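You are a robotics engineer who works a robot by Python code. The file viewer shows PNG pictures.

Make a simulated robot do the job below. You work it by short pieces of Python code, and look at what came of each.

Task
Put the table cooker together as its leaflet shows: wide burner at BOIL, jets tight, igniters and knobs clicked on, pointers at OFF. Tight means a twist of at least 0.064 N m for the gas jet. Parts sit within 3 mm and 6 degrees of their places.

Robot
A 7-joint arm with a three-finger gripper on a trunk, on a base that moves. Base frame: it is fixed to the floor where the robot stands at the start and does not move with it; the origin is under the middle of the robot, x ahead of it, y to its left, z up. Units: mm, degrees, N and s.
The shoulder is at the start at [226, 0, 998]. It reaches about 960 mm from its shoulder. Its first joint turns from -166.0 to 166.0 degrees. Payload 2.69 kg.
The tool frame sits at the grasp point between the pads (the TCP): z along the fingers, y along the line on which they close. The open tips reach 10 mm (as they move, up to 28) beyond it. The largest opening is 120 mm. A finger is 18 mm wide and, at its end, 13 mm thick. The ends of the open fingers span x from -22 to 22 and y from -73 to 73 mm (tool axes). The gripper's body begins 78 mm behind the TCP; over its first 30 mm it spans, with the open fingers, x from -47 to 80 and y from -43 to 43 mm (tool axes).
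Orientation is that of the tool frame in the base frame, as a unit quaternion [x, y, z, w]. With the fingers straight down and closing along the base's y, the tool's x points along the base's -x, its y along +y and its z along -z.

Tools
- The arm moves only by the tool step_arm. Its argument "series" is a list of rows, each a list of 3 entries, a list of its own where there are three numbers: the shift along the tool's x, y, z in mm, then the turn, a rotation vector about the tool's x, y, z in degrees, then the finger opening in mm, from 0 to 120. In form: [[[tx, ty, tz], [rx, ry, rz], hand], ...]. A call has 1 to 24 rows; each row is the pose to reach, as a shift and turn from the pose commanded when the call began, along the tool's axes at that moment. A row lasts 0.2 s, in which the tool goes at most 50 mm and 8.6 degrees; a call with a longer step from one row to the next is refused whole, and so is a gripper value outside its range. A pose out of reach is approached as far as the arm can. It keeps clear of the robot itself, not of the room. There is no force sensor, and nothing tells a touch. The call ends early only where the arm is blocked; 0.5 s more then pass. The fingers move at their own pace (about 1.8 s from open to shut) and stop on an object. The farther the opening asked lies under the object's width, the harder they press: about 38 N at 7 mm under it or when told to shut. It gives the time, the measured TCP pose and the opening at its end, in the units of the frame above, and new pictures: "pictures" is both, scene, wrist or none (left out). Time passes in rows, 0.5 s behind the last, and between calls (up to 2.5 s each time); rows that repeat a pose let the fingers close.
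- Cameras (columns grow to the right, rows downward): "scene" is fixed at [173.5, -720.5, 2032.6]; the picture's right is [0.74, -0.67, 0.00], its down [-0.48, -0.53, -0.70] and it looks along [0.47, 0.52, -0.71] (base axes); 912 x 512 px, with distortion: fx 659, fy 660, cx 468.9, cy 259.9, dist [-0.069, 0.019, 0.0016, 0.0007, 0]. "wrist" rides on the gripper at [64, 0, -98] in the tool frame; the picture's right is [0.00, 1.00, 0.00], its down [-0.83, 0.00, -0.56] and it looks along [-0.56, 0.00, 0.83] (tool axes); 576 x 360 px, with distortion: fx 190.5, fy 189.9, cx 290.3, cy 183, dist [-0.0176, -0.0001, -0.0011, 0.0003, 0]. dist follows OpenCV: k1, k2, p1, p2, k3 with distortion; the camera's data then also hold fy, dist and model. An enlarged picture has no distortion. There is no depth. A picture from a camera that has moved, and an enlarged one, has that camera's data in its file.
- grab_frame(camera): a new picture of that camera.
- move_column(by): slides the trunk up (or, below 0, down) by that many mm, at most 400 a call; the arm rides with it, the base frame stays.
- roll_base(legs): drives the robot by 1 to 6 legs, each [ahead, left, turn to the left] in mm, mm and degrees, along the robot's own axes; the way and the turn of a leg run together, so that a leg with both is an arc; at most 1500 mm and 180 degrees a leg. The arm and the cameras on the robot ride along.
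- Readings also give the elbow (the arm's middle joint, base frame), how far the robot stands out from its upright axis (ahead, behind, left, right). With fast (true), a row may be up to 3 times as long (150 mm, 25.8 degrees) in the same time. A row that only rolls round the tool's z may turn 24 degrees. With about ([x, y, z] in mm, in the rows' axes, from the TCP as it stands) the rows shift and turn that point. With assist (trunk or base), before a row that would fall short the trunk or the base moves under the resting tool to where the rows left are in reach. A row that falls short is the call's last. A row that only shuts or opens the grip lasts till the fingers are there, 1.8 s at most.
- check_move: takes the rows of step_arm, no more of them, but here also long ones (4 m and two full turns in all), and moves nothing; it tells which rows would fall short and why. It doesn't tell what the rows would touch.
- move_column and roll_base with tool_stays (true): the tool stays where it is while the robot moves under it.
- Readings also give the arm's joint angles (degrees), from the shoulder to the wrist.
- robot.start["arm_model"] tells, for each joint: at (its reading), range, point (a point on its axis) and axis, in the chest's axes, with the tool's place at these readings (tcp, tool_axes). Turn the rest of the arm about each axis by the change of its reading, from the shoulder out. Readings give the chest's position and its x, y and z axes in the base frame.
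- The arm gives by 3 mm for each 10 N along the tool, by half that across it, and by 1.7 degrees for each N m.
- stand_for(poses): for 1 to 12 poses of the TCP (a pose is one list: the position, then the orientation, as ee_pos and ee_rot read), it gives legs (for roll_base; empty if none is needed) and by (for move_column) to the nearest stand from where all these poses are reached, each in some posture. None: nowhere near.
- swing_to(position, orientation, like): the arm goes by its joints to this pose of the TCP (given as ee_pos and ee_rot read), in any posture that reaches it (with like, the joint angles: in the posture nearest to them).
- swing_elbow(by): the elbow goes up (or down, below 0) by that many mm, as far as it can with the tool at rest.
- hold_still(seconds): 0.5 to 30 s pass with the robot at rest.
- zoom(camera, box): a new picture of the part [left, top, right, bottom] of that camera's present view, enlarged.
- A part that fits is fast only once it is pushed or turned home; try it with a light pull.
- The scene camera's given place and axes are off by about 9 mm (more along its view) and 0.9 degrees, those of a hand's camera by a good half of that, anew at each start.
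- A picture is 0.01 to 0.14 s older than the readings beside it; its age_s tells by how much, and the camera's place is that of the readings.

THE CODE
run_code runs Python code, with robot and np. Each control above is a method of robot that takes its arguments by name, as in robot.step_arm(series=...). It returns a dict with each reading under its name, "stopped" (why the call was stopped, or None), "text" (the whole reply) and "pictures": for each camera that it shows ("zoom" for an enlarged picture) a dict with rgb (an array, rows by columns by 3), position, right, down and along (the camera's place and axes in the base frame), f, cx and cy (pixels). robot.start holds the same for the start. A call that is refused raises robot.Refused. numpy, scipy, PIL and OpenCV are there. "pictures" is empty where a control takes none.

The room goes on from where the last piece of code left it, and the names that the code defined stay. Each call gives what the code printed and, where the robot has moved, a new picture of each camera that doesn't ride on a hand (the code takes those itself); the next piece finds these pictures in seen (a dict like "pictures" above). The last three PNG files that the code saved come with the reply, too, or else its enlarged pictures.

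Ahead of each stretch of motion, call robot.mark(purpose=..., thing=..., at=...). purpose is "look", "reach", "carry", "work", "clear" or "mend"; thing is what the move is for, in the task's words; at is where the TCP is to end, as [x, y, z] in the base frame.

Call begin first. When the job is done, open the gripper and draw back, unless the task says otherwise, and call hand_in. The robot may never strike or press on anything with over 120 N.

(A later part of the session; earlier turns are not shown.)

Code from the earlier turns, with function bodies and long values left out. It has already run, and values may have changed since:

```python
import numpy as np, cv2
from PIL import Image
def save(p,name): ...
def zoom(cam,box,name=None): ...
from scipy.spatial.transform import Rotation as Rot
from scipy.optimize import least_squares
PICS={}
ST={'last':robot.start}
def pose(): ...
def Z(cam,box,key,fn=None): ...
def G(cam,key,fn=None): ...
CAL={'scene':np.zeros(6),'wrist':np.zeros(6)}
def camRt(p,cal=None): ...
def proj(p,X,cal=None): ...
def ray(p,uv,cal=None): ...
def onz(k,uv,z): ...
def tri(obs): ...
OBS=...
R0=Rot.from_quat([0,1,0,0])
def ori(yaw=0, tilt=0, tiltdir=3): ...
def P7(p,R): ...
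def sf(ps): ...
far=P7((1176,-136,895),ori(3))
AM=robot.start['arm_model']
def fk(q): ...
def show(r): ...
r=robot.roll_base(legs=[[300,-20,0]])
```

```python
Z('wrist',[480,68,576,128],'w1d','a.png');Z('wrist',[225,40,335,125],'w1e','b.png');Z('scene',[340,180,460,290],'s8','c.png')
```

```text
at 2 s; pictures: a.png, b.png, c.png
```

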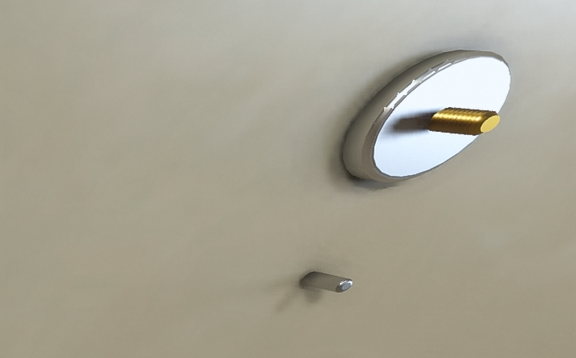

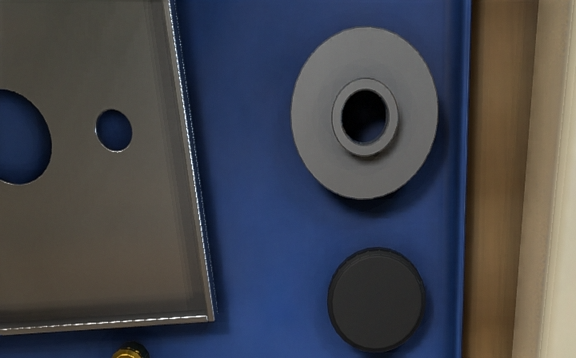

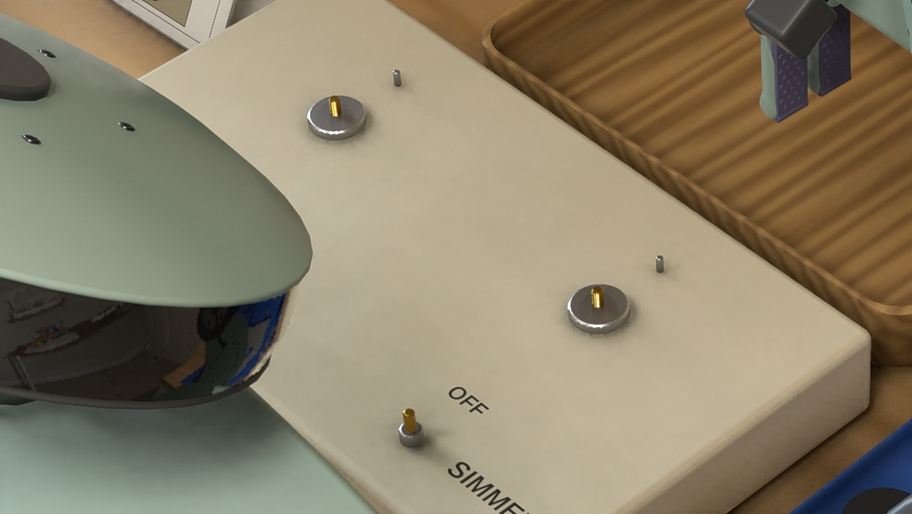

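```python
def add(n,k,uv): OBS.setdefault(n,[]).append((k,uv))
for a in [('jet1','w1a',(248,193)),('t1c2','w1a',(373,128)),('jet2','w1b',(91,294)),('tube1','w1b',(323,312)),('crownS','w1b',(466,277)),('baseS','w1b',(432,147)),
 ('t2c1','w1b',(351,181)),('t2c1','s1',(452,248)),('t2c1','w0b',(410,246)),('t2c2','w1b',(11,249)),('t2c2','s1',(859,430)),('t2c2','w0b',(226,273)),('ignA','w1b',(426,81)),('ignA','s1',(260,246)),
 ('studR','w1c',(306,142)),('pinR','w1c',(240,310)),('studL','w1d',(490,123)),('pinL','w1d',(344,286)),('baseW','w1e',(365,117)),('capS','w1e',(375,301)),('t1small','w1e',(114,130)),
 ('studL','s8',(334,99)),('pinL','s8',(397,71)),('studR','s8',(597,289)),('pinR','s8',(660,257)),('shaftR','s8',(409,412))]: add(*a)
def stopkey(p): return tuple(np.round(p['ee'][0],1)) if p['cam']=='wrist' else None
def bundle(verbose=True,sig=1.5,extra=None):
    names=[n for n in OBS if len(OBS[n])>1]
    stops=sorted({stopkey(PICS[k]) for n in names for k,_ in OBS[n]}-{None})
    X0=np.array([tri(OBS[n])[0] for n in names])
    x0=np.concatenate([CAL['scene'],CAL['wrist'],np.zeros(6*len(stops)),X0.ravel()])
    ns=len(stops)
    def res(x):
        cal={'scene':x[:6],'wrist':x[6:12]}; S=x[12:12+6*ns].reshape(-1,6); X=x[12+6*ns:].reshape(-1,3)
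        out=[x[:3]/[5,5,8],x[3:6]/0.6,x[6:9]/3,x[9:12]/0.35,(S/[.5,.5,.5,.06,.06,.06]).ravel()]
        for n,P in zip(names,X):
            for k,uv in OBS[n]:
                p=PICS[k]; c=dict(cal)
                if p['cam']=='wrist': c['wrist']=cal['wrist']+S[stops.index(stopkey(p))]
                out.append((proj(p,P,c)-uv)/sig)
        if extra: out.append(extra(cal,dict(zip(names,X))))
        return np.concatenate(out)
    s=least_squares(res,x0,loss='soft_l1',f_scale=2.0); x=s.x
    cov=np.linalg.inv(s.jac.T@s.jac); sd=np.sqrt(np.diag(cov))
    CAL['scene']=x[:6];CAL['wrist']=x[6:12]
    S=x[12:12+6*ns].reshape(-1,6)
    PT.update(dict(zip(names,x[12+6*ns:].reshape(-1,3))))
    if verbose:
        print('scene',x[:6],sd[:6]);print('wrist',x[6:12],sd[6:12]);print(S)
        for i,n in enumerate(names):
            e=[]
            for k,uv in OBS[n]:
                p=PICS[k];c=dict(CAL)
                if p['cam']=='wrist': c['wrist']=CAL['wrist']+S[stops.index(stopkey(p))]
                e.append(round(float(np.linalg.norm(proj(p,PT[n],c)-uv)),1))
            print(n,PT[n],sd[12+6*ns+3*i:15+6*ns+3*i],e)
PT={}
bundle()
```

```text
scene [-0.79  0.85  4.96 -0.21 -0.18 -0.13] [4.13 4.28 4.97 0.2  0.19 0.22]
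wrist [-0.37  0.41 -0.57  0.25 -0.13  0.23] [2.86 2.83 2.9  0.18 0.25 0.21]
[[-0.09 -0.1   0.01  0.03 -0.01  0.03]
 [ 0.08  0.12 -0.03 -0.03  0.   -0.02]]
jet2 [1161.41 -137.6   885.37] [3.84 3.84 4.06] [0.6, 0.8, 0.6]
jet1 [ 919.93 -112.69  886.15] [3.3  3.65 3.52] [0.3, 0.5, 0.2]
crownS [1153.4    25.88  883.6 ] [4.04 3.94 4.19] [0.7, 0.1, 0.8]
tube1 [1165.56  -36.35  892.85] [3.95 3.86 4.1 ] [0.6, 1.1, 1.4]
baseS [1074.38    8.06  893.58] [3.7  3.81 3.94] [0.8, 0.6, 1.1]
ignB [981.59  -0.45 911.79] [3.55 3.76 3.79] [0.3, 0.6]
crownW [723.18 -13.15 880.51] [3.3  3.69 3.56] [0.3, 0.5]
baseW [822.39  -6.27 892.02] [3.25 3.63 3.39] [0.9, 1.2, 0.3]
capS [891.84   0.48 883.  ] [3.33 3.7  3.56] [0.5, 1.1, 1.1]
t1small [ 827.58 -107.63  873.63] [3.26 3.66 3.42] [0.6, 0.2, 0.8]
t1c1 [752.54 -80.17 882.64] [3.25 3.67 3.52] [1.0, 2.0]
t1c2 [900.15 -71.43 884.6 ] [3.29 3.65 3.49] [0.3, 1.0, 0.6]
wash1 [ 717.28 -112.26  876.39] [3.23 3.68 3.52] [0.1, 0.2]
studR [852.06 170.99 945.94] [3.28 3.64 3.54] [2.3, 1.6, 0.2, 0.8]
pinR [895.01 173.05 939.55] [3.34 3.7  3.63] [0.9, 0.2, 0.2, 0.4]
shaftR [728.32 164.83 948.4 ] [3.77 3.95 4.38] [0.8, 0.2, 1.1]
tube2 [1179.14 -260.15  893.67] [4.1  3.89 4.43] [0.0, 0.1]
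t2c1 [1097.72  -23.92  886.15] [3.75 3.82 3.98] [0.4, 0.6, 1.1]
t2c2 [1133.38 -167.81  886.83] [3.73 3.8  3.99] [0.7, 0.8, 1.1]
ignA [1032.09    3.51  910.89] [3.59 3.72 3.89] [1.0, 0.9]
studL [842.11 382.23 943.87] [3.51 4.49 4.33] [0.5, 1.3]
pinL [885.47 384.31 936.7 ] [3.6  4.78 4.58] [0.1, 0.2]
at 2 s; pictures: none, as the robot has not moved
```

```python
Z('wrist',[120,160,230,260],'f0L','a.png');Z('wrist',[360,140,480,270],'f0R','b.png');Z('scene',[455,140,520,210],'s9','c.png')
```

```text
at 2 s; pictures: a.png, b.png, c.png
```

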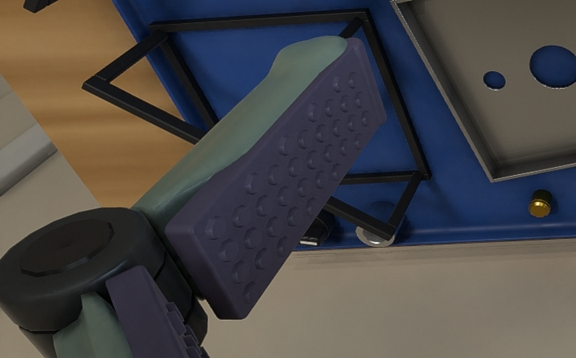

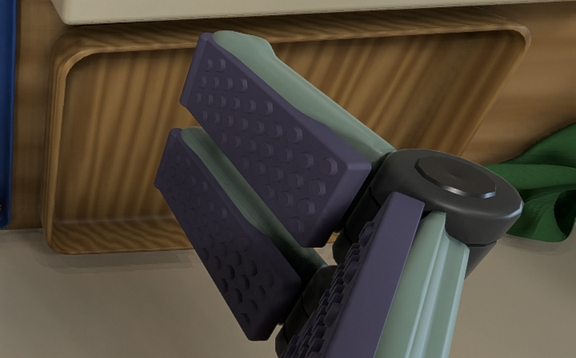

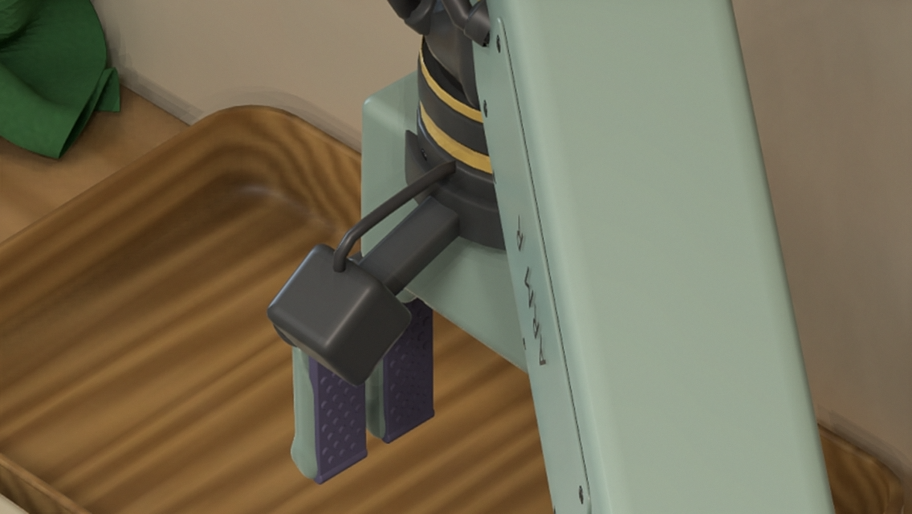

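```python
def toolray(k,uv,cal=None):
    p=PICS[k]; t,d=ray(p,uv,cal); e,R=p['ee']; return R.inv().apply(t-e),R.inv().apply(d)
# exact nominal mount from the data
p=PICS['f0L']; e,R=p['ee']; print(R.inv().apply(p['position']-e), R.inv().apply(np.array([p['right'],p['down'],p['along']])).round(4).tolist())
p=PICS['w0']; e,R=p['ee']; print(R.inv().apply(p['position']-e), R.inv().apply(np.array([p['right'],p['down'],p['along']])).round(4).tolist())
for k,uv,y in [('f0L',(362,41),-60),('f0L',(386,118),-60),('f0L',(193,235),-60),('f0L',(244,317),-60),('f0R',(201,36),60),('f0R',(180,102),60),('f0R',(171,131),60),('f0R',(155,183),60),('f0R',(347,168),60),('f0R',(301,243),60),('f0R',(249,338),60)]:
    t,d=toolray(k,uv); print(k,uv,t+d*(y-t[1])/d[1])
def crop(k,c,half=40,s=6,fn=None,marks=()):
    im=PICS[k]['rgb'] if isinstance(k,str) else k
    M=np.array([[s,0,(half-c[0])*s],[0,s,(half-c[1])*s]],float)
    o=cv2.warpAffine(im,M,(2*half*s,2*half*s),flags=cv2.INTER_CUBIC)
    for v in range(int(np.ceil((c[0]-half)/10))*10,int(c[0]+half)+1,10):
        x=int((v-c[0]+half)*s); cv2.line(o,(x,0),(x,8),(255,255,0),1); cv2.putText(o,str(v),(x-12,20),0,0.35,(255,255,0),1)
    for v in range(int(np.ceil((c[1]-half)/10))*10,int(c[1]+half)+1,10):
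        y=int((v-c[1]+half)*s); cv2.line(o,(0,y),(8,y),(255,255,0),1); cv2.putText(o,str(v),(10,y+4),0,0.35,(255,255,0),1)
    for m in marks: cv2.circle(o,(int(round((m[0]-c[0]+half)*s)),int(round((m[1]-c[1]+half)*s))),1,(255,0,0),-1)
    if fn: Image.fromarray(o).save(fn)
    return o
def bright(im,g=0.55): return (255*(im/255.)**g).astype(np.uint8)
Image.fromarray(np.hstack([crop(bright(PICS['f0L']['rgb']),(365,80),60,4),crop(bright(PICS['f0R']['rgb']),(195,70),60,4),crop(bright(PICS['f0R']['rgb']),(170,150),60,4)])).save('a.png')
```

```text
[ 65.6    0.67 -99.6 ] [[0.0052, 1.0, 0.0002], [-0.8318, 0.0045, -0.555], [-0.555, 0.0027, 0.8318]]
[ 63.8   0.3 -99.2] [[0.0058, 1.0, 0.0001], [-0.8305, 0.0049, -0.557], [-0.557, 0.0031, 0.8305]]
f0L (362, 41) [  5.48 -60.     3.67]
f0L (386, 118) [-11.55 -60.     3.47]
f0L (193, 235) [  6.24 -60.   -43.86]
f0L (244, 317) [ -9.5  -60.   -43.52]
f0R (201, 36) [17.82 60.    4.93]
f0R (180, 102) [ 0.46 60.    5.07]
f0R (171, 131) [-8.07 60.    5.03]
f0R (155, 183) [-25.03  60.     4.9 ]
f0R (347, 168) [ 18.8   60.   -42.69]
f0R (301, 243) [  2.81  60.   -42.2 ]
f0R (249, 338) [-22.48  60.   -42.55]
at 2 s; pictures: a.png
```

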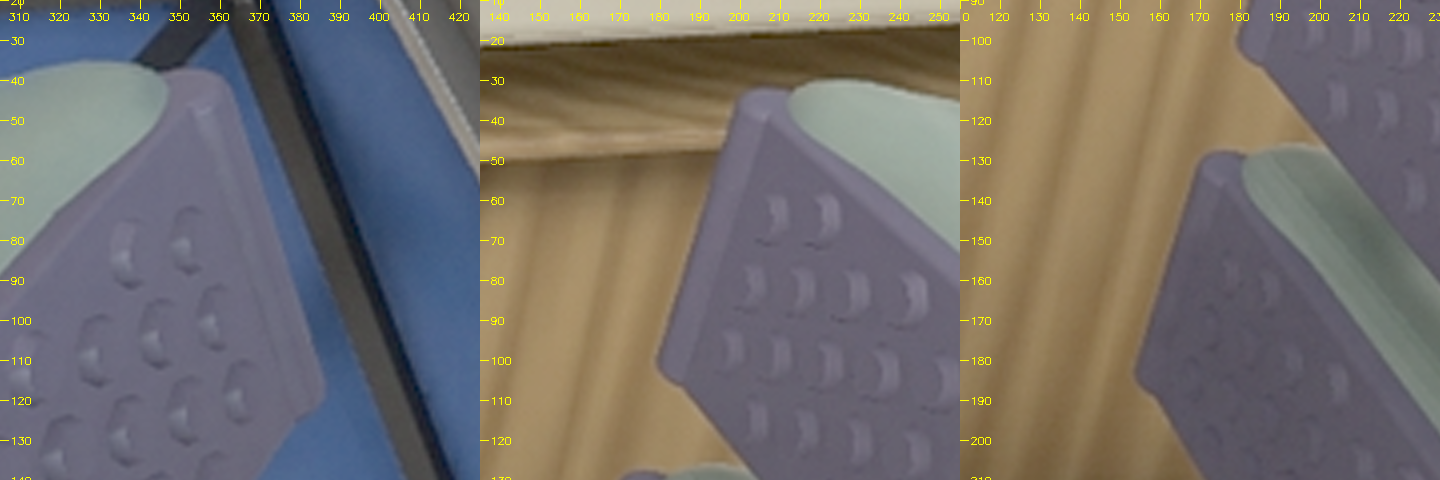

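```python
# --- camera model: wrist = true tool pose * mount ; scene = given * correction
NOM_T=np.array([64.3,0.2,-98.7]); a_=np.radians(33.8)
NOM_R=np.array([[0,1,0],[-np.cos(a_),0,-np.sin(a_)],[-np.sin(a_),0,np.cos(a_)]]).T
def givenRt(p):
    R=np.array([p['right'],p['down'],p['along']],float).T; U,_,Vt=np.linalg.svd(R); return U@Vt,np.array(p['position'],float)
STOPS={}   # key -> refined (pos,Rot)
def skey(p): return tuple(np.round(p['ee'][0],1))+tuple(np.round(p['ee'][1].as_quat(),3))
MOUNT_GIVEN={}
def update_nominal():
    global GT,GR
    for p in PICS.values():
        if p['cam']=='wrist':
            R,t=givenRt(p); e,Re=p['ee']; MOUNT_GIVEN[skey(p)]=(Re.inv().apply(t-e),Re.inv()*Rot.from_matrix(R))
    GT=np.mean([v[0] for v in MOUNT_GIVEN.values()],0); GR=Rot.concatenate([v[1] for v in MOUNT_GIVEN.values()]).mean()
update_nominal()
def stop_prior(p):
    e,Re=p['ee']
    if p['cam']!='wrist':
        for q in PICS.values():
            if q['cam']=='wrist' and skey(q)==skey(p): p=q;break
        else: return e,Re
    R,t=givenRt(p); Rc=Rot.from_matrix(R)*GR.inv(); Rm=Rot.concatenate([Rc,Re]).mean()
    return (e+t-Rm.apply(GT))/2,Rm
def toolpose(p): return STOPS.get(skey(p)) or stop_prior(p)
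CAL={'scene':np.zeros(6),'wrist':np.zeros(6)}
def mount(cal=None):
    c=(cal or CAL)['wrist']; return NOM_R@Rot.from_rotvec(np.radians(c[3:])).as_matrix(), NOM_T+c[:3]
def camRt(p,cal=None):
    if p['cam']=='scene':
        c=(cal or CAL)['scene']; R,t=givenRt(p); return R@Rot.from_rotvec(np.radians(c[3:])).as_matrix(),t+R@c[:3]
    Rm,tm=mount(cal)
    if cal and 'tool' in cal: e,Re=cal['tool']
    else: e,Re=toolpose(p)
    Re=Re.as_matrix(); return Re@Rm,e+Re@tm
I_=(np.zeros(3),Rot.identity())
def tproj(k,X): return proj(PICS[k],X,dict(CAL,tool=I_))
def tray_(k,uv): return ray(PICS[k],uv,dict(CAL,tool=I_))
def tonz(k,uv,z):
    t,d=tray_(k,uv); return t+d*((z-t[2])/d[...,2:3])
def tony(k,uv,y):
    t,d=tray_(k,uv); return t+d*((y-t[1])/d[...,1:2])
# finger observations: (pic, uv, x, ysign, which)
FOBS=[('f0L',(361,39),9,-1,0),('f0L',(387,120),-9,-1,0),('f0R',(201,33),22,1,0),('f0R',(179,103),4,1,0),('f0R',(171,128),-4,1,0),('f0R',(154,185),-22,1,0),
      ('s9',(319,484),22,1,0),('s9',(367,457),4,1,0),('s9',(386,443),-4,1,0),('s9',(435,416),-22,1,0)]
FP=np.array([10.,60.,0.3])
def bundle(verbose=True,sig=1.2,extra=None,only=None):
    global FP
    update_nominal()
    names=[n for n in OBS if len(OBS[n])>1]
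    pk={}
    for k in [k for n in names for k,_ in OBS[n] if PICS[k]['cam']=='wrist']+[f[0] for f in FOBS]: pk.setdefault(skey(PICS[k]),PICS[k])
    stops=list(pk); pri=[stop_prior(pk[s]) for s in stops]; ns=len(stops)
    X0=np.array([tri(OBS[n])[0] for n in names])
    x0=np.concatenate([CAL['scene'],CAL['wrist'],FP,np.zeros(6*ns),X0.ravel()]); o=15
    bypic={}
    for i,n in enumerate(names):
        for k,uv in OBS[n]: bypic.setdefault(k,[]).append((i,uv))
    def unpack(x):
        S=x[o:o+6*ns].reshape(-1,6)
        return {'scene':x[:6],'wrist':x[6:12]},S,{s:(pri[i][0]+S[i,:3],Rot.from_rotvec(np.radians(S[i,3:]))*pri[i][1]) for i,s in enumerate(stops)},x[o+6*ns:].reshape(-1,3)
    def res(x):
        cal,S,T,X=unpack(x)
        out=[x[:3]/[5,5,8],x[3:6]/0.6,x[6:9]/3.5,x[9:12]/0.4,(x[12:15]-[10,60,0.3])/[1.5,0.7,0.5],(S/[.5,.5,.5,.08,.08,.08]).ravel()]
        for k,l in bypic.items():
            p=PICS[k]; c=dict(cal,tool=T[skey(p)]) if p['cam']=='wrist' else cal
            out.append(((proj(p,X[[i for i,_ in l]],c)-np.array([u for _,u in l]))/sig).ravel())
        for k,uv,fx,sg,_ in FOBS:
            p=PICS[k]; e,Re=T[skey(p)]; cx=0 if sg<0 else 13*np.sign(fx)
            P=e+Re.apply([fx-np.sign(fx-cx)*x[14],sg*x[13],x[12]])
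            out.append((proj(p,P,dict(cal,tool=(e,Re)))-uv)/2.0)
        if extra: out.append(extra(cal,dict(zip(names,X))))
        return np.concatenate(out)
    s=least_squares(res,x0,loss='soft_l1',f_scale=2.0); x=s.x
    sd=np.sqrt(np.diag(np.linalg.inv(s.jac.T@s.jac)))
    cal,S,T,X=unpack(x); CAL.update(cal); STOPS.update(T); PT.update(dict(zip(names,X))); FP=x[12:15]
    if verbose:
        print('scene',x[:6],sd[:6]);print('wrist',x[6:12],sd[6:12],'finger',FP,sd[12:15]);print(S[-6:])
        print('fres',[(proj(PICS[k],T[skey(PICS[k])][0]+T[skey(PICS[k])][1].apply([fx,sg*FP[1],FP[0]]))-uv).round(1).tolist() for k,uv,fx,sg,_ in FOBS])
        for i,n in enumerate(names):
            if only is None or n in only: print(n,PT[n],sd[o+6*ns+3*i:o+3+6*ns+3*i],[round(float(np.linalg.norm(proj(PICS[k],PT[n])-uv)),1) for k,uv in OBS[n]])
bundle()
zt=PT['t1c2'][2]; A=onz('w1a',(373,128),zt);B=onz('w1a',(0,153),zt); u=(B-A)/np.linalg.norm(B-A); print(A,B,np.degrees(np.arctan2(u[1],u[0])),np.cross(u,PT['jet1']-A))
print(onz('w1a',(425,278),zt-13),onz('w1a',(100,358),zt-13))
```

```text
scene [-3.61  2.97 -0.27 -0.31 -0.21  0.01] [3.96 4.03 3.83 0.17 0.17 0.16]
wrist [4.88 0.24 3.   0.32 0.14 0.1 ] [0.7  0.54 1.68 0.16 0.19 0.13] finger [ 9.3  60.14 -0.11] [1.44 0.57 0.18]
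[[ 0.03 -0.02  0.07  0.03  0.04 -0.03]
 [ 0.01  0.02 -0.05 -0.03 -0.03  0.04]]
fres [[0.2, 0.0], [-0.1, -0.9], [-0.3, 0.4], [0.2, -0.7], [-0.2, 1.5], [-0.3, -0.6], [0.2, 0.1], [-0.5, -1.1], [1.3, 0.5], [-1.3, -0.3]]
jet2 [1159.23 -137.44  878.13] [2.1  1.36 2.77] [0.6, 1.0, 0.5]
jet1 [ 916.2  -112.08  879.69] [1.36 1.04 2.28] [0.5, 0.7, 0.3]
crownS [1151.32   26.96  876.62] [2.27 1.44 2.89] [0.3, 0.2, 0.5]
tube1 [1163.51  -35.66  885.8 ] [2.2  1.36 2.81] [0.4, 1.2, 1.2]
baseS [1071.74    9.09  886.89] [1.88 1.25 2.66] [0.8, 0.4, 1.1]
ignB [978.34   0.54 905.58] [1.69 1.23 2.51] [0.2, 0.5]
crownW [718.41 -11.85 874.89] [1.31 1.06 2.34] [0.2, 0.4]
baseW [818.21  -5.11 886.17] [1.2  0.95 2.17] [0.9, 1.3, 0.3]
capS [888.01   1.62 876.9 ] [1.34 1.06 2.31] [0.5, 1.2, 1.1]
t1small [ 823.39 -106.83  867.31] [1.28 1.02 2.2 ] [0.7, 0.1, 0.8]
t1c1 [747.95 -79.13 876.63] [1.3  1.04 2.31] [1.0, 1.9]
t1c2 [896.32 -70.61 878.29] [1.31 1.01 2.25] [0.3, 0.9, 0.7]
wash1 [ 712.51 -111.27  870.32] [1.3  1.05 2.31] [0.1, 0.2]
studR [848.11 172.55 940.81] [1.18 1.12 2.23] [2.5, 1.5, 0.4, 1.0]
pinR [891.2  174.58 934.41] [1.28 1.21 2.29] [0.9, 0.2, 0.3, 0.4]
shaftR [723.31 166.   944.49] [1.82 1.84 2.99] [0.9, 0.1, 1.1]
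tube2 [1177.16 -260.63  885.99] [2.45 1.53 3.11] [0.1, 0.2]
t2c1 [1095.23  -23.07  879.25] [1.94 1.27 2.7 ] [0.5, 0.6, 1.2]
t2c2 [1131.   -167.78  879.61] [1.98 1.33 2.71] [0.7, 0.7, 0.9]
ignA [1029.17    4.52  904.43] [1.73 1.17 2.6 ] [0.9, 0.8]
studL [838.3  384.81 938.99] [1.42 2.25 2.85] [0.5, 1.3]
pinL [881.8  386.76 931.86] [1.56 2.59 3.06] [0.0, 0.1]
[896.23 -70.42 878.29] [ 903.66 -189.15  878.29] -86.41993970089713 [-1.39 -0.09 17.33]
[950.48 -58.34 865.29] [ 980.68 -178.42  865.29]
at 2 s; pictures: none, as the robot has not moved
```

```python
from scipy.spatial.transform import Slerp
LOG=[]
e,Re=toolpose(PICS['w1']); CMD={'p':e.copy(),'R':Rot.from_euler('z',0.0,degrees=True)*R0,'g':120.}
def yawof(R): 
    y=R.apply([0,1,0]); return np.degrees(np.arctan2(-y[0],y[1]))
def rel(p,R,g,base=None):
    b=base or CMD
    return [[float(v) for v in b['R'].inv().apply(np.asarray(p,float)-b['p'])],[float(v) for v in np.degrees((b['R'].inv()*R).as_rotvec())],float(g)]
def send(P,check=False,quiet=False,**kw):
    # P: list of (p,R,g) absolute rows
    if check:
        idx=np.unique(np.linspace(0,len(P)-1,min(24,len(P))).round().astype(int))
        r=robot.check_move(series=[rel(*P[i]) for i in idx]); print(r['text']); return r
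    for i in range(0,len(P),24):
        Q=P[i:i+24]; r=robot.step_arm(series=[rel(*q) for q in Q],**kw); ST['last']=r
        CMD.update(p=np.array(Q[-1][0],float),R=Q[-1][1],g=Q[-1][2])
        e,Re=pose(); LOG.append((CMD['p'].copy(),CMD['R'],e,Re,r))
        if r['stopped']:
            print('STOPPED',r['text']); break
    if not quiet: status()
    return r
def status():
    r=ST['last']; e,Re=pose()
    print('t',r['time'],'cmd',CMD['p'],'yaw %.1f'%yawof(CMD['R']),'err',e-CMD['p'],np.degrees((Re*CMD['R'].inv()).as_rotvec()),'grip',r['grip_width'],'q',r['joint angles'],'elbow',r['elbow'],'chest',r['chest position'])
def path(W,v=40.,w=8.0,blend=30.,minrows=0,vend=None):
    # W: waypoints (p,R or None,g or None); rounded corners, eased ends
    pts=[(CMD['p'],CMD['R'],CMD['g'])]
    for p,R,g in W: pts.append((np.array(p,float),pts[-1][1] if R is None else R,pts[-1][2] if g is None else g))
    Ps=[];Qs=[];Gs=[];S=[];s0=0
    for a,b in zip(pts[:-1],pts[1:]):
        rv=(b[1]*a[1].inv()).as_rotvec(); L=max(np.linalg.norm(b[0]-a[0]),np.degrees(np.linalg.norm(rv))*v/w,1e-3)
        n=max(2,int(L*2)); u=np.arange(n)/n
        Ps.append(a[0]+u[:,None]*(b[0]-a[0])); Qs.append((Rot.from_rotvec(u[:,None]*rv)*a[1]).as_quat()); Gs.append(np.full(n,b[2]))
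    Ps=np.vstack(Ps+[pts[-1][0][None]]); Qs=np.vstack(Qs+[pts[-1][1].as_quat()[None]]); Gs=np.concatenate(Gs+[[pts[-1][2]]])
    for i in range(1,len(Qs)):
        if Qs[i]@Qs[i-1]<0: Qs[i]*=-1
    N=len(Ps); A=np.hstack([Ps,Qs]); C=np.vstack([np.zeros(7),np.cumsum(A,0)])
    h=np.minimum(np.minimum(np.arange(N),N-1-np.arange(N)),int(blend*2))
    A=(C[np.arange(N)+h+1]-C[np.arange(N)-h])/(2*h+1)[:,None]
    Ps=A[:,:3]; Rs=Rot.from_quat(A[:,3:])
    ds=np.maximum(np.linalg.norm(np.diff(Ps,axis=0),axis=1),np.degrees((Rs[1:]*Rs[:-1].inv()).magnitude())*v/w); s=np.concatenate([[0],np.cumsum(ds)]); L=s[-1]
    acc=18.; vel=np.minimum(v,np.sqrt(2*acc*np.minimum(s,L-s))+2); T=np.concatenate([[0],np.cumsum(ds/((vel[1:]+vel[:-1])/2))])
    n=max(int(np.ceil(T[-1])),minrows,1); idx=np.interp(np.linspace(0,T[-1],n+1)[1:],T,np.arange(N)).round().astype(int); idx[-1]=N-1
    return [(Ps[i],Rs[int(i)],float(Gs[i])) for i in idx]
def hold(n,g=None): return [(CMD['p'].copy(),CMD['R'],CMD['g'] if g is None else g)]*n
J1=PT['jet1'].copy()
P=path([((J1[0]+2,J1[1],985),ori(-18.4),26),((J1[0]+2,J1[1],932),None,None)])
print(len(P)); send(P,check=True)
robot.mark(purpose='reach',thing='gas jet',at=[J1[0],J1[1],891])
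send(P)
G('wrist','w2','a.png'); Z('wrist',[242,130,338,190],'w2a','b.png')
```

```text
8
every row is in reach
t 4.4 cmd [ 918.2  -112.08  932.  ] yaw -18.4 err [ 0.1   1.08 -1.4 ] [-0.26 -0.19  0.1 ] grip 26.2 q [74.9, 104.8, -72.2, 117.3, -68.7, 98.3, -115.5] elbow [650.9, -342.2, 1103.2] chest [425.3, -19.6, 998.6]
at 4 s; pictures: scene, a.png, b.png
```

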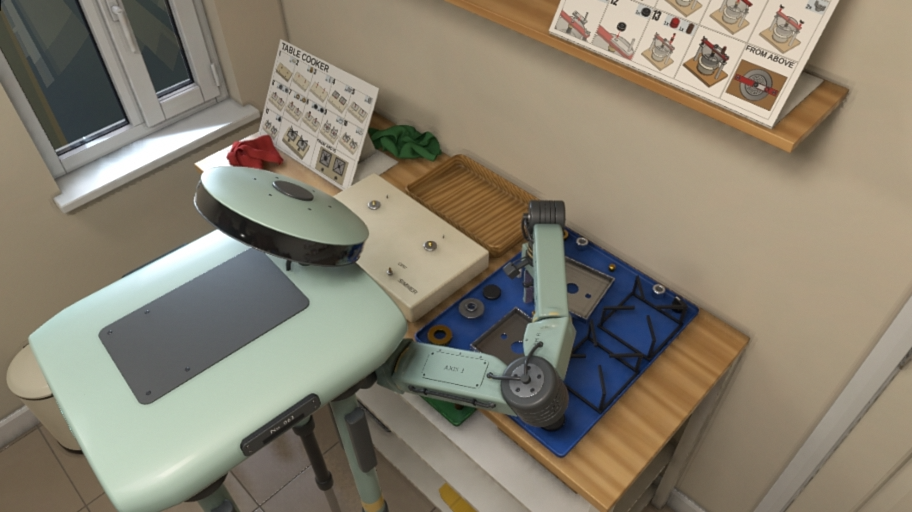

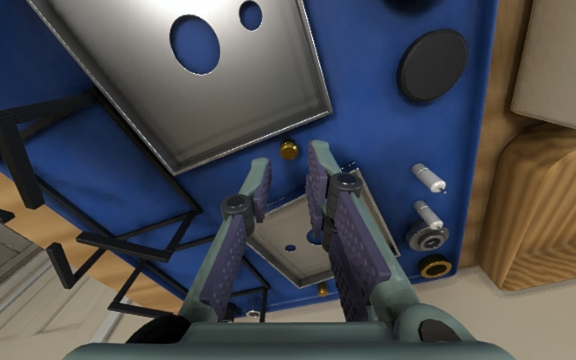

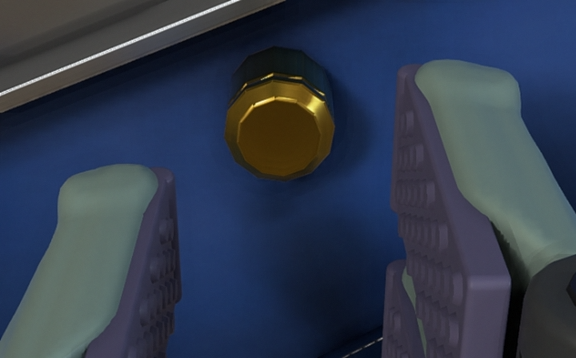

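```python
Z('wrist',[270,90,366,150],'w2b','a.png'); Z('wrist',[385,155,505,290],'w2c','b.png'); Z('wrist',[150,130,246,190],'w2d','c.png')
for n,k in [('t1c2','w2b'),('ignA','w2c'),('ignB','w2c'),('baseS','w2c'),('crownS','w2c'),('jet1','w2a')]: print(n,proj(PICS[k],PT[n]))
for uv,x in [((398,67),22),((392,207),4),((385,265),-4),((175,172),9),((181,298),-9)]:
    t,d=tray_('w2a',uv); print(uv,t+d*(x-t[0])/d[0])
```

```text
t1c2 [373.72 142.57]
ignA [280.48 204.01]
ignB [287.82 102.67]
baseS [253.49 233.69]
crownS [264.77 302.76]
jet1 [279.8  140.44]
(398, 67) [22.   13.06 26.81]
(392, 207) [ 4.   13.29 27.07]
(385, 265) [-4.   12.78 26.66]
(175, 172) [  9.  -12.9  26.6]
(181, 298) [ -9.   -13.16  26.86]
at 4 s; pictures: a.png, b.png, c.png
```

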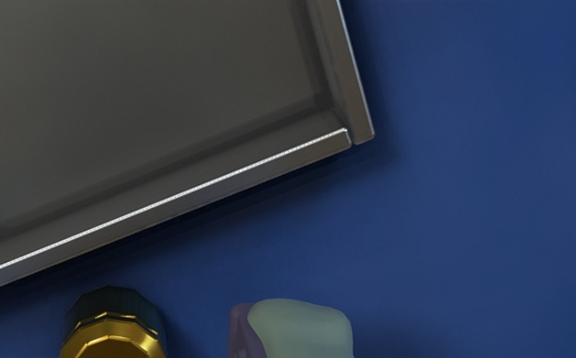

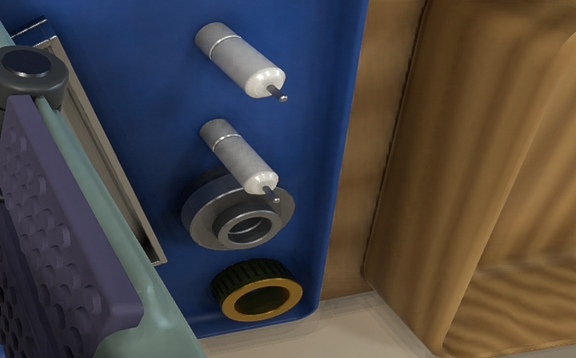

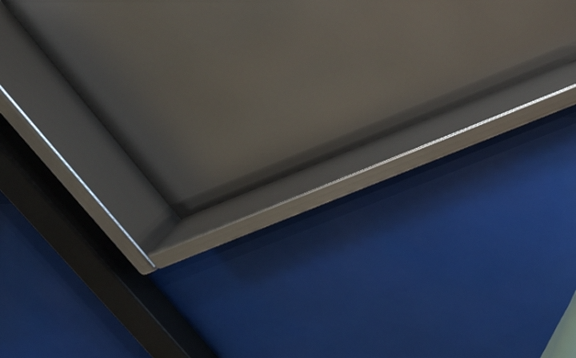

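```python
for a in [('jet1','w2a',(279.5,138.5)),('t1c2','w2b',(374,138)),('ignA','w2c',(276,201)),('ignB','w2c',(283,99)),('baseS','w2c',(249,229)),('crownS','w2c',(261,300))]: add(*a)
OBS['ignB']=[o for o in OBS['ignB'] if o[0]!='w0b']
bundle(only=['jet1','jet2','t1c2','ignA','ignB','baseS','crownS','studR','studL','pinR','pinL'])
zt=PT['t1c2'][2]; A=onz('w2b',(374,138),zt);B=onz('w2d',(144,275),zt); u=(B-A)/np.linalg.norm(B-A); print(A,B,np.linalg.norm(B-A),np.degrees(np.arctan2(u[1],u[0])),np.cross(u,PT['jet1']-A))
print(toolpose(PICS['w2a'])[0]-CMD['p'],yawof(toolpose(PICS['w2a'])[1]))
# jet size
z=PT['jet1'][2]
print('jet width',np.linalg.norm(onz('w2a',(224,128),z-2.5)-onz('w2a',(335,128),z-2.5)))
J=PT['jet1']; 
for zz in (858,860,862): print(zz,proj(PICS['w2a'],[J[0]-7.7,J[1]+2.5,zz]))
```

```text
scene [-3.77  2.25 -2.96 -0.35 -0.22  0.11] [3.48 3.45 3.1  0.14 0.14 0.11]
wrist [ 4.65 -0.08  3.1   0.41  0.25  0.14] [0.66 0.37 1.66 0.12 0.12 0.12] finger [ 9.4  60.09 -0.11] [1.42 0.55 0.18]
[[-0.1  -0.09  0.07  0.02  0.06 -0.05]
 [ 0.19  0.01 -0.27 -0.05 -0.03  0.02]
 [-0.04  0.08  0.2   0.02 -0.03  0.03]]
fres [[0.3, 0.3], [-0.1, -0.5], [-0.2, 0.2], [0.3, -0.8], [-0.1, 1.4], [-0.2, -0.6], [0.4, 0.4], [-0.5, -0.9], [1.3, 0.6], [-1.4, -0.2]]
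jet2 [1160.48 -137.15  875.76] [1.54 0.85 2.2 ] [0.5, 1.1, 0.6]
jet1 [ 916.52 -111.78  878.21] [0.9  0.54 1.94] [0.3, 1.1, 0.7, 0.6]
crownS [1152.76   27.79  874.29] [1.62 0.9  2.23] [0.2, 0.2, 0.6, 0.5]
baseS [1073.19   10.04  884.08] [1.38 0.77 2.12] [0.9, 0.7, 1.3, 1.0]
ignB [980.19   2.3  902.05] [2.43 1.85 3.15] [0.1, 0.1]
t1c2 [896.23 -69.91 876.96] [0.86 0.52 1.97] [1.2, 1.0, 0.2, 0.6]
studR [848.03 173.37 940.24] [1.   0.92 2.14] [2.5, 1.7, 0.2, 0.7]
pinR [891.23 175.46 933.66] [1.09 0.97 2.18] [0.8, 0.4, 0.1, 0.4]
ignA [1030.1     5.23  902.41] [1.23 0.72 2.04] [0.7, 0.8, 0.4]
studL [838.04 385.28 939.28] [1.29 2.2  2.61] [0.5, 1.4]
pinL [881.47 386.97 932.3 ] [1.42 2.54 2.82] [0.0, 0.1]
[896.19 -69.85 876.96] [ 905.48 -219.83  876.96] 150.27555460527125 -86.457328943094 [-1.25 -0.08 17.7 ]
[-0.03  0.45 -1.39] -18.295689439771685
jet width 15.916661714718714
858 [279.64  33.21]
860 [279.58  37.79]
862 [279.52  42.45]
at 4 s; pictures: none, as the robot has not moved
```

```python
P=path([((917.1,-112.2,894.6),None,21)],v=14)
P+= [(P[-1][0],P[-1][1],11.)]*3
send(P)
Z('wrist',[242,135,338,195],'w3a','a.png')
```

```text
t 6.4 cmd [ 917.1 -112.2  894.6] yaw -18.4 err [-0.3 -0.4 -0.4] [-0.13 -0.09  0.1 ] grip 14.7 q [75.3, 102.2, -76.0, 119.9, -72.6, 95.7, -114.8] elbow [646.7, -349.5, 1082.5] chest [425.3, -19.6, 998.6]
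at 6 s; pictures: scene, a.png
```

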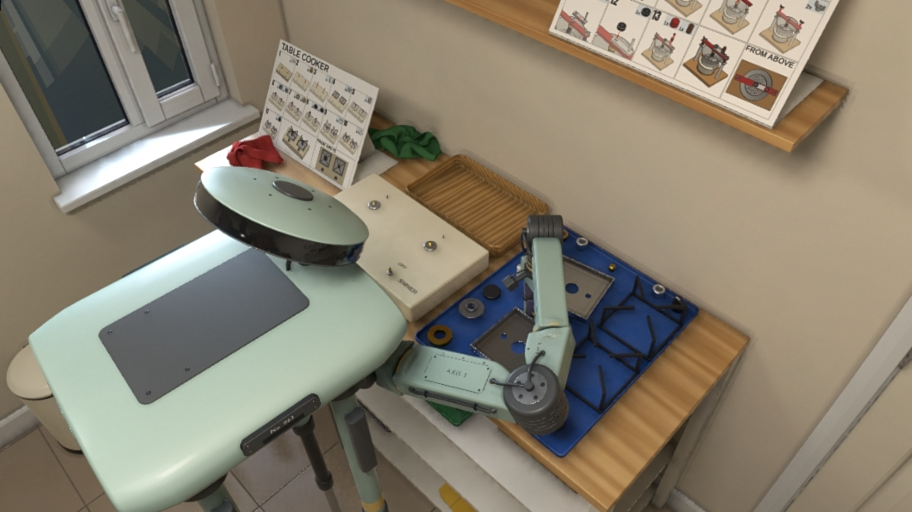

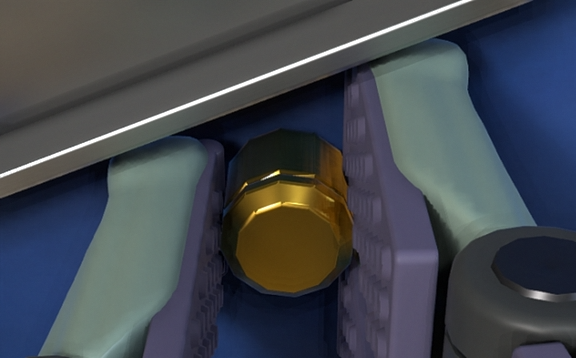

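```python
print(toolpose(PICS['w3a'])[0])
for z in (14,15,16,17): print(z,tonz('w3a',(288.5,250),z),np.linalg.norm(tonz('w3a',(237,250),z)-tonz('w3a',(340,250),z)))
print(np.linalg.norm(onz('w2a',(239,138),PT['jet1'][2])-onz('w2a',(320,138),PT['jet1'][2])))
print('bottom',[tonz('w3a',(283,129),z) for z in (28,29,30,31)])
for uv,x in [((346,70),22),((222,143),9)]:
    t,d=tray_('w3a',uv); print(uv,t+d*(x-t[0])/d[0])
def circ(c,r,n=72,a0=0,a1=360):
    a=np.radians(np.linspace(a0,a1,n,endpoint=False)); return np.asarray(c,float)+r*np.stack([np.cos(a),np.sin(a),0*a],-1)
def overlay(k,sets,fn=None,s=2,g=1.0,tool=False,box=None):
    im=cv2.resize(bright(PICS[k]['rgb'],g),None,fx=s,fy=s,interpolation=cv2.INTER_CUBIC)
    cols=[(255,0,0),(0,255,0),(0,255,255),(255,0,255),(255,255,0),(255,128,0)]
    for i,S in enumerate(sets):
        U=tproj(k,S) if tool else proj(PICS[k],S)
        for u in np.atleast_2d(U): cv2.circle(im,(int(round((u[0]+.5)*s-.5)),int(round((u[1]+.5)*s-.5))),1,cols[i%6],-1)
    if box: im=im[box[1]*s:box[3]*s,box[0]*s:box[2]*s]
    if fn: Image.fromarray(im).save(fn)
    return im
S=PT['studR']
a=overlay('w1c',[circ(S,3,12),circ(S-[0,0,12],3,12),circ(S-[0,0,12],16),circ(S-[0,0,18],16)],s=3,box=(180,40,380,240))
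b=overlay('s8',[circ(S,3,12),circ(S-[0,0,12],3,12),circ(S-[0,0,12],16),circ(S-[0,0,18],16)],s=6,box=(550,260,650,360))
Image.fromarray(np.hstack([a,b])).save('a.png')
```

```text
[ 916.63 -112.3   894.15]
14 [ 1.66  0.56 14.  ] 11.689801901880431
15 [ 1.05  0.56 15.  ] 11.796463283424554
16 [ 0.43  0.57 16.  ] 11.903124664968676
17 [-0.18  0.57 17.  ] 12.009786046512799
11.48226087487243
bottom [array([10.06, -0.04, 28.  ]), array([ 9.58, -0.04, 29.  ]), array([ 9.11, -0.04, 30.  ]), array([ 8.63, -0.05, 31.  ])]
(346, 70) [22.    6.68 17.33]
(222, 143) [ 9.   -7.31 26.42]
at 6 s; pictures: a.png
```

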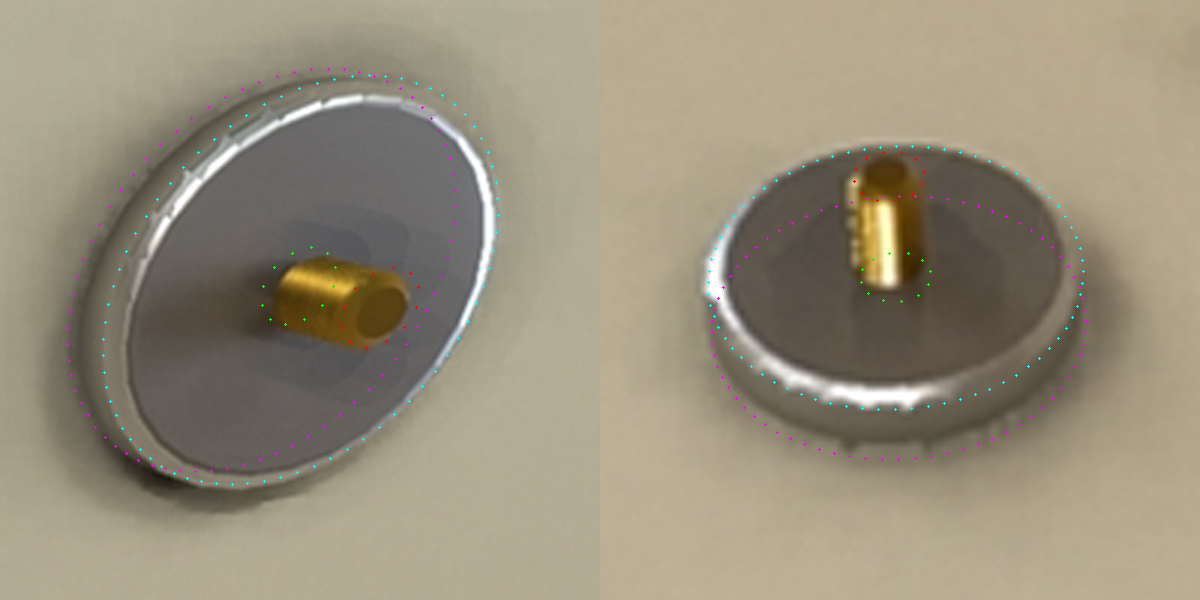

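```python
S=PT['studR']
P=path([((917.5,-112.2,930),None,None),((910,-80,1005),ori(-5),None),((S[0],S[1]-20,1010),ori(66),None),((S[0],S[1],996),ori(70),None)],blend=20)
print(len(P)); send(P,check=True)
robot.mark(purpose='carry',thing='gas jet',at=[S[0],S[1],965])
send(P)
G('wrist','w4','a.png'); Z('wrist',[242,125,338,185],'w4a','b.png')
```

```text
14
every row is in reach
t 9.7 cmd [848.03 173.37 996.  ] yaw 70.0 err [1.27 0.03 0.4 ] [-0.32  0.06 -0.27] grip 14.5 q [32.0, 109.2, -63.9, 115.5, -60.7, 103.8, -158.4] elbow [829.9, -170.9, 1129.6] chest [426.8, -19.4, 996.7]
at 10 s; pictures: scene, a.png, b.png
```

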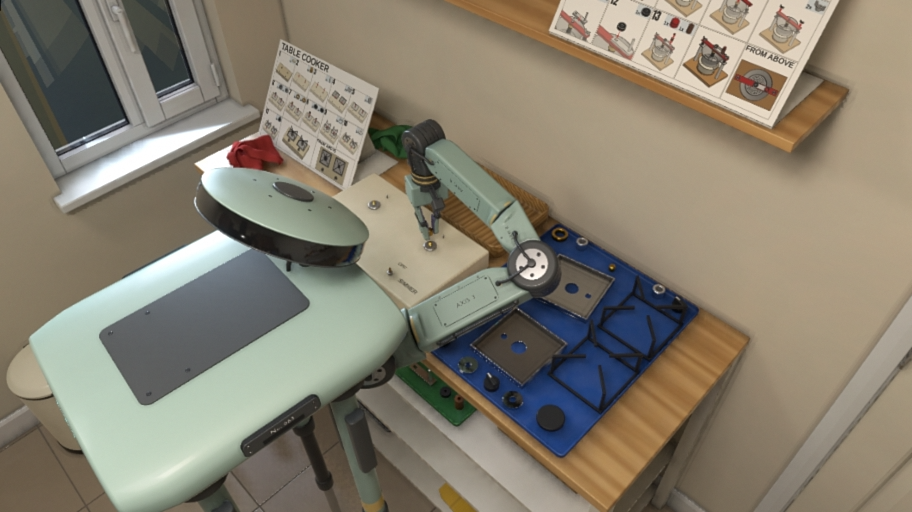

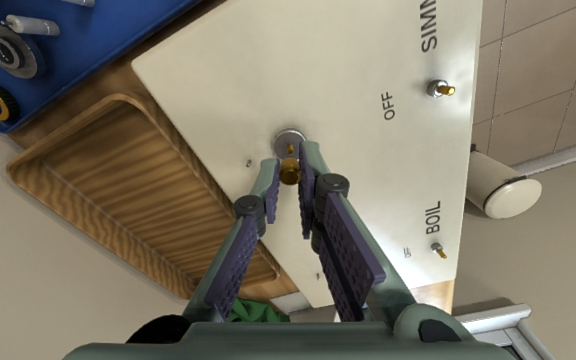

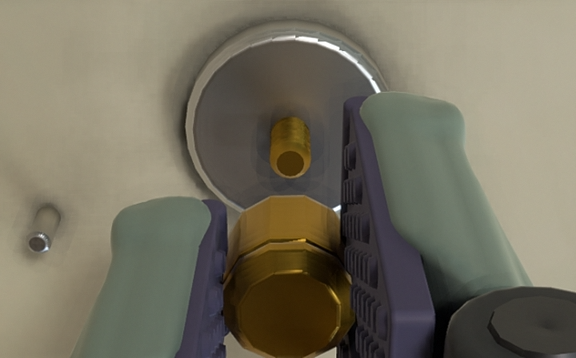

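```python
Z('wrist',[392,60,488,120],'w4b','b.png'); Z('wrist',[385,215,481,285],'w4c','c.png'); Z('wrist',[0,0,110,130],'w4d')
Image.fromarray(np.hstack([crop(bright(PICS['w4a']['rgb']),(290,150),40,6),crop(bright(PICS['w4a']['rgb']),(42,230),40,6),crop(bright(PICS['w4a']['rgb']),(288,290),80,3)])).save('a.png')
for n,k in [('studR','w4a'),('pinR','w4a'),('shaftR','w4b')]: print(n,proj(PICS[k],PT[n]))
```

```text
studR [289.84 161.44]
pinR [ 36.72 244.36]
shaftR [354.59 180.92]
at 10 s; pictures: b.png, c.png, a.png
```

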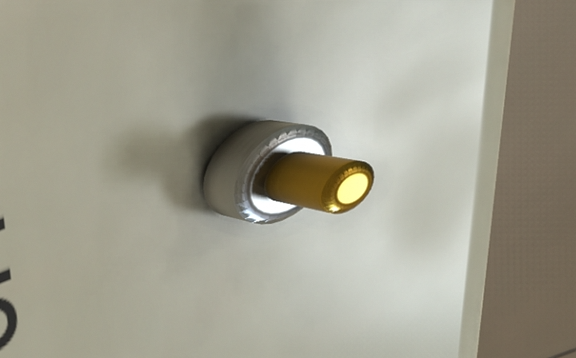

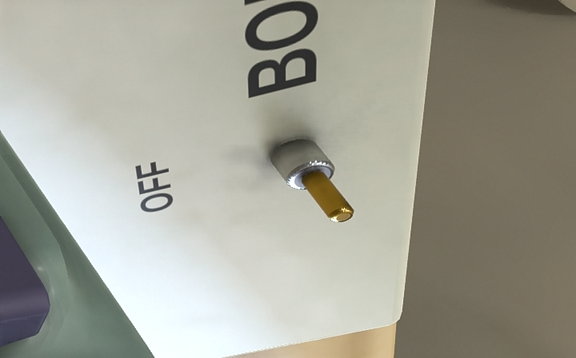

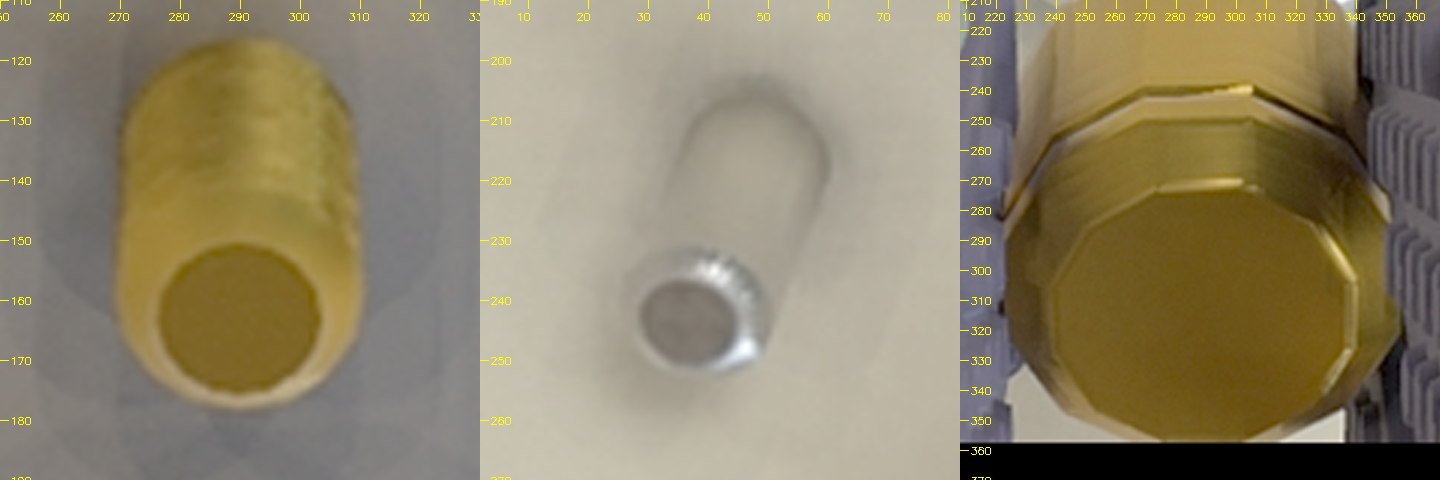

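```python
for a in [('studR','w4a',(290,163)),('pinR','w4a',(36.7,243.6)),('shaftR','w4b',(352,188))]: add(*a)
OBS['studR']=[o for o in OBS['studR'] if o[0] not in('s4',)]
bundle(only=['jet1','jet2','studR','studL','pinR','pinL','shaftR'])
e,Re=toolpose(PICS['w4a']); print('tool-cmd',e-CMD['p'],np.degrees((Re*CMD['R'].inv()).as_rotvec()))
print('stud in tool',Re.inv().apply(PT['studR']-e))
print('jet top',tonz('w4a',(288,314.5),15.9),'bottom front flat',tonz('w4a',(285,195.5),30),tonz('w4a',(285,195.5),31))
PT['shaftL']=onz('w4c',(343,217),PT['shaftR'][2]); print(PT['shaftL'])
print('stud dia',np.linalg.norm(tonz('w4a',(269.5,160),57)-tonz('w4a',(310.5,160),57)))
for l in LOG: print(l[2]-l[0],np.degrees((l[3]*l[1].inv()).as_rotvec()))
```

```text
scene [-4.03  2.13 -3.09 -0.35 -0.21  0.13] [3.32 3.12 2.88 0.12 0.13 0.1 ]
wrist [ 4.6  -0.04  3.23  0.4   0.24  0.13] [0.52 0.34 1.55 0.11 0.11 0.1 ] finger [ 9.4  60.03 -0.1 ] [1.42 0.4  0.17]
[[-0.11 -0.01  0.14  0.03  0.07 -0.06]
 [ 0.25  0.02 -0.27 -0.04 -0.03  0.01]
 [ 0.    0.06  0.22  0.02 -0.03  0.03]
 [-0.09 -0.08 -0.08  0.   -0.01  0.03]]
fres [[0.1, 0.2], [-0.3, -0.4], [-0.2, 0.2], [0.3, -0.7], [-0.1, 1.6], [-0.3, -0.4], [0.4, 0.5], [-0.5, -0.7], [1.3, 0.8], [-1.5, 0.0]]
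jet2 [1160.44 -137.29  875.7 ] [1.43 0.76 2.15] [0.5, 1.0, 0.6]
jet1 [ 916.43 -111.86  878.25] [0.73 0.47 1.88] [0.3, 1.2, 0.7, 0.6]
studR [848.15 173.69 939.45] [0.55 0.67 1.97] [1.2, 0.3, 0.9, 0.3]
pinR [891.01 175.04 934.01] [0.71 0.72 2.02] [1.0, 0.7, 0.3, 0.2, 0.3]
shaftR [723.07 167.1  944.05] [0.57 0.52 1.72] [0.8, 0.7, 1.2, 0.3]
studL [838.05 385.08 939.34] [0.83 2.1  2.41] [0.4, 1.1]
pinL [881.47 386.75 932.39] [1.   2.46 2.64] [0.1, 0.2]
tool-cmd [ 1.25  0.85 -0.05] [-0.28  0.04 -0.23]
stud in tool [ 0.61  0.95 56.5 ]
jet top [-0.11  0.49 15.9 ] bottom front flat [ 8.22  0.17 30.  ] [ 7.74  0.17 31.  ]
[712.99 377.28 944.05]
stud dia 5.96425248245271
[ 0.1   1.08 -1.4 ] [-0.26 -0.19  0.1 ]
[-0.3 -0.4 -0.4] [-0.13 -0.09  0.1 ]
[1.27 0.03 0.4 ] [-0.32  0.06 -0.27]
at 10 s; pictures: none, as the robot has not moved
```

```python
d=CMD['R'].apply([0.5,0.6,0]); p=CMD['p']+d
P=path([((p[0],p[1],980),None,None)],v=16)
P+=[(np.array([p[0],p[1],z]),CMD['R'],11.) for z in (974,970,967)]
send(P)
Z('wrist',[242,135,338,195],'w5a','a.png'); Z('wrist',[200,140,296,200],'w5b','b.png')
print(proj(PICS['w5b'],PT['pinR']), toolpose(PICS['w5a'])[0]-CMD['p'])
```

```text
t 11.1 cmd [847.3 173.1 967. ] yaw 70.0 err [ 1.8 -0.1  0.3] [-0.32  0.06 -0.36] grip 14.5 q [32.5, 107.0, -66.3, 118.6, -63.3, 101.7, -157.4] elbow [830.1, -176.1, 1116.9] chest [426.9, -19.5, 996.7]
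[246.75 255.13] [1.25 0.73 0.94]
at 11 s; pictures: scene, a.png, b.png
```

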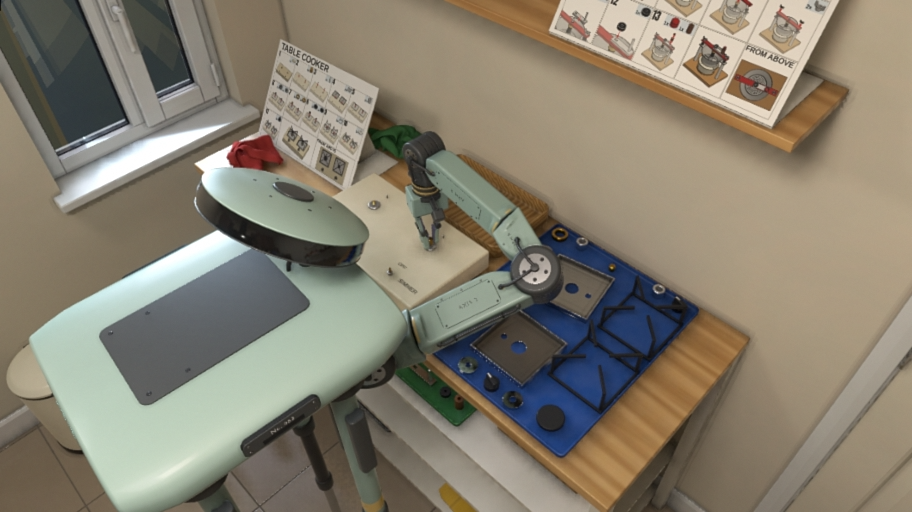

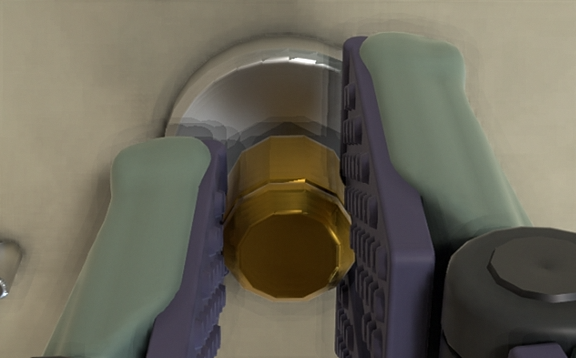

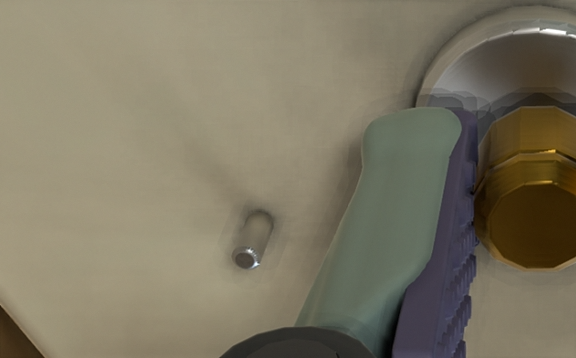

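```python
robot.mark(purpose='work',thing='gas jet',at=[p[0],p[1],959])
send([(np.array([p[0],p[1],z]),CMD['R'],11.) for z in (965,963.5)])
Z('wrist',[242,135,338,195],'w6a','a.png'); Z('wrist',[200,140,296,200],'w6b','b.png')
print(proj(PICS['w6b'],PT['pinR']), toolpose(PICS['w6a'])[0]-CMD['p'])
```

```text
t 11.7 cmd [847.3 173.1 963.5] yaw 70.0 err [ 1.4 -0.   1.1] [-0.25 -0.04 -0.36] grip 14.5 q [32.6, 106.8, -66.5, 118.8, -63.6, 101.5, -157.4] elbow [829.3, -178.6, 1113.7] chest [427.0, -19.5, 996.6]
[238.52 269.14] [0.77 0.74 1.1 ]
at 12 s; pictures: scene, a.png, b.png
```

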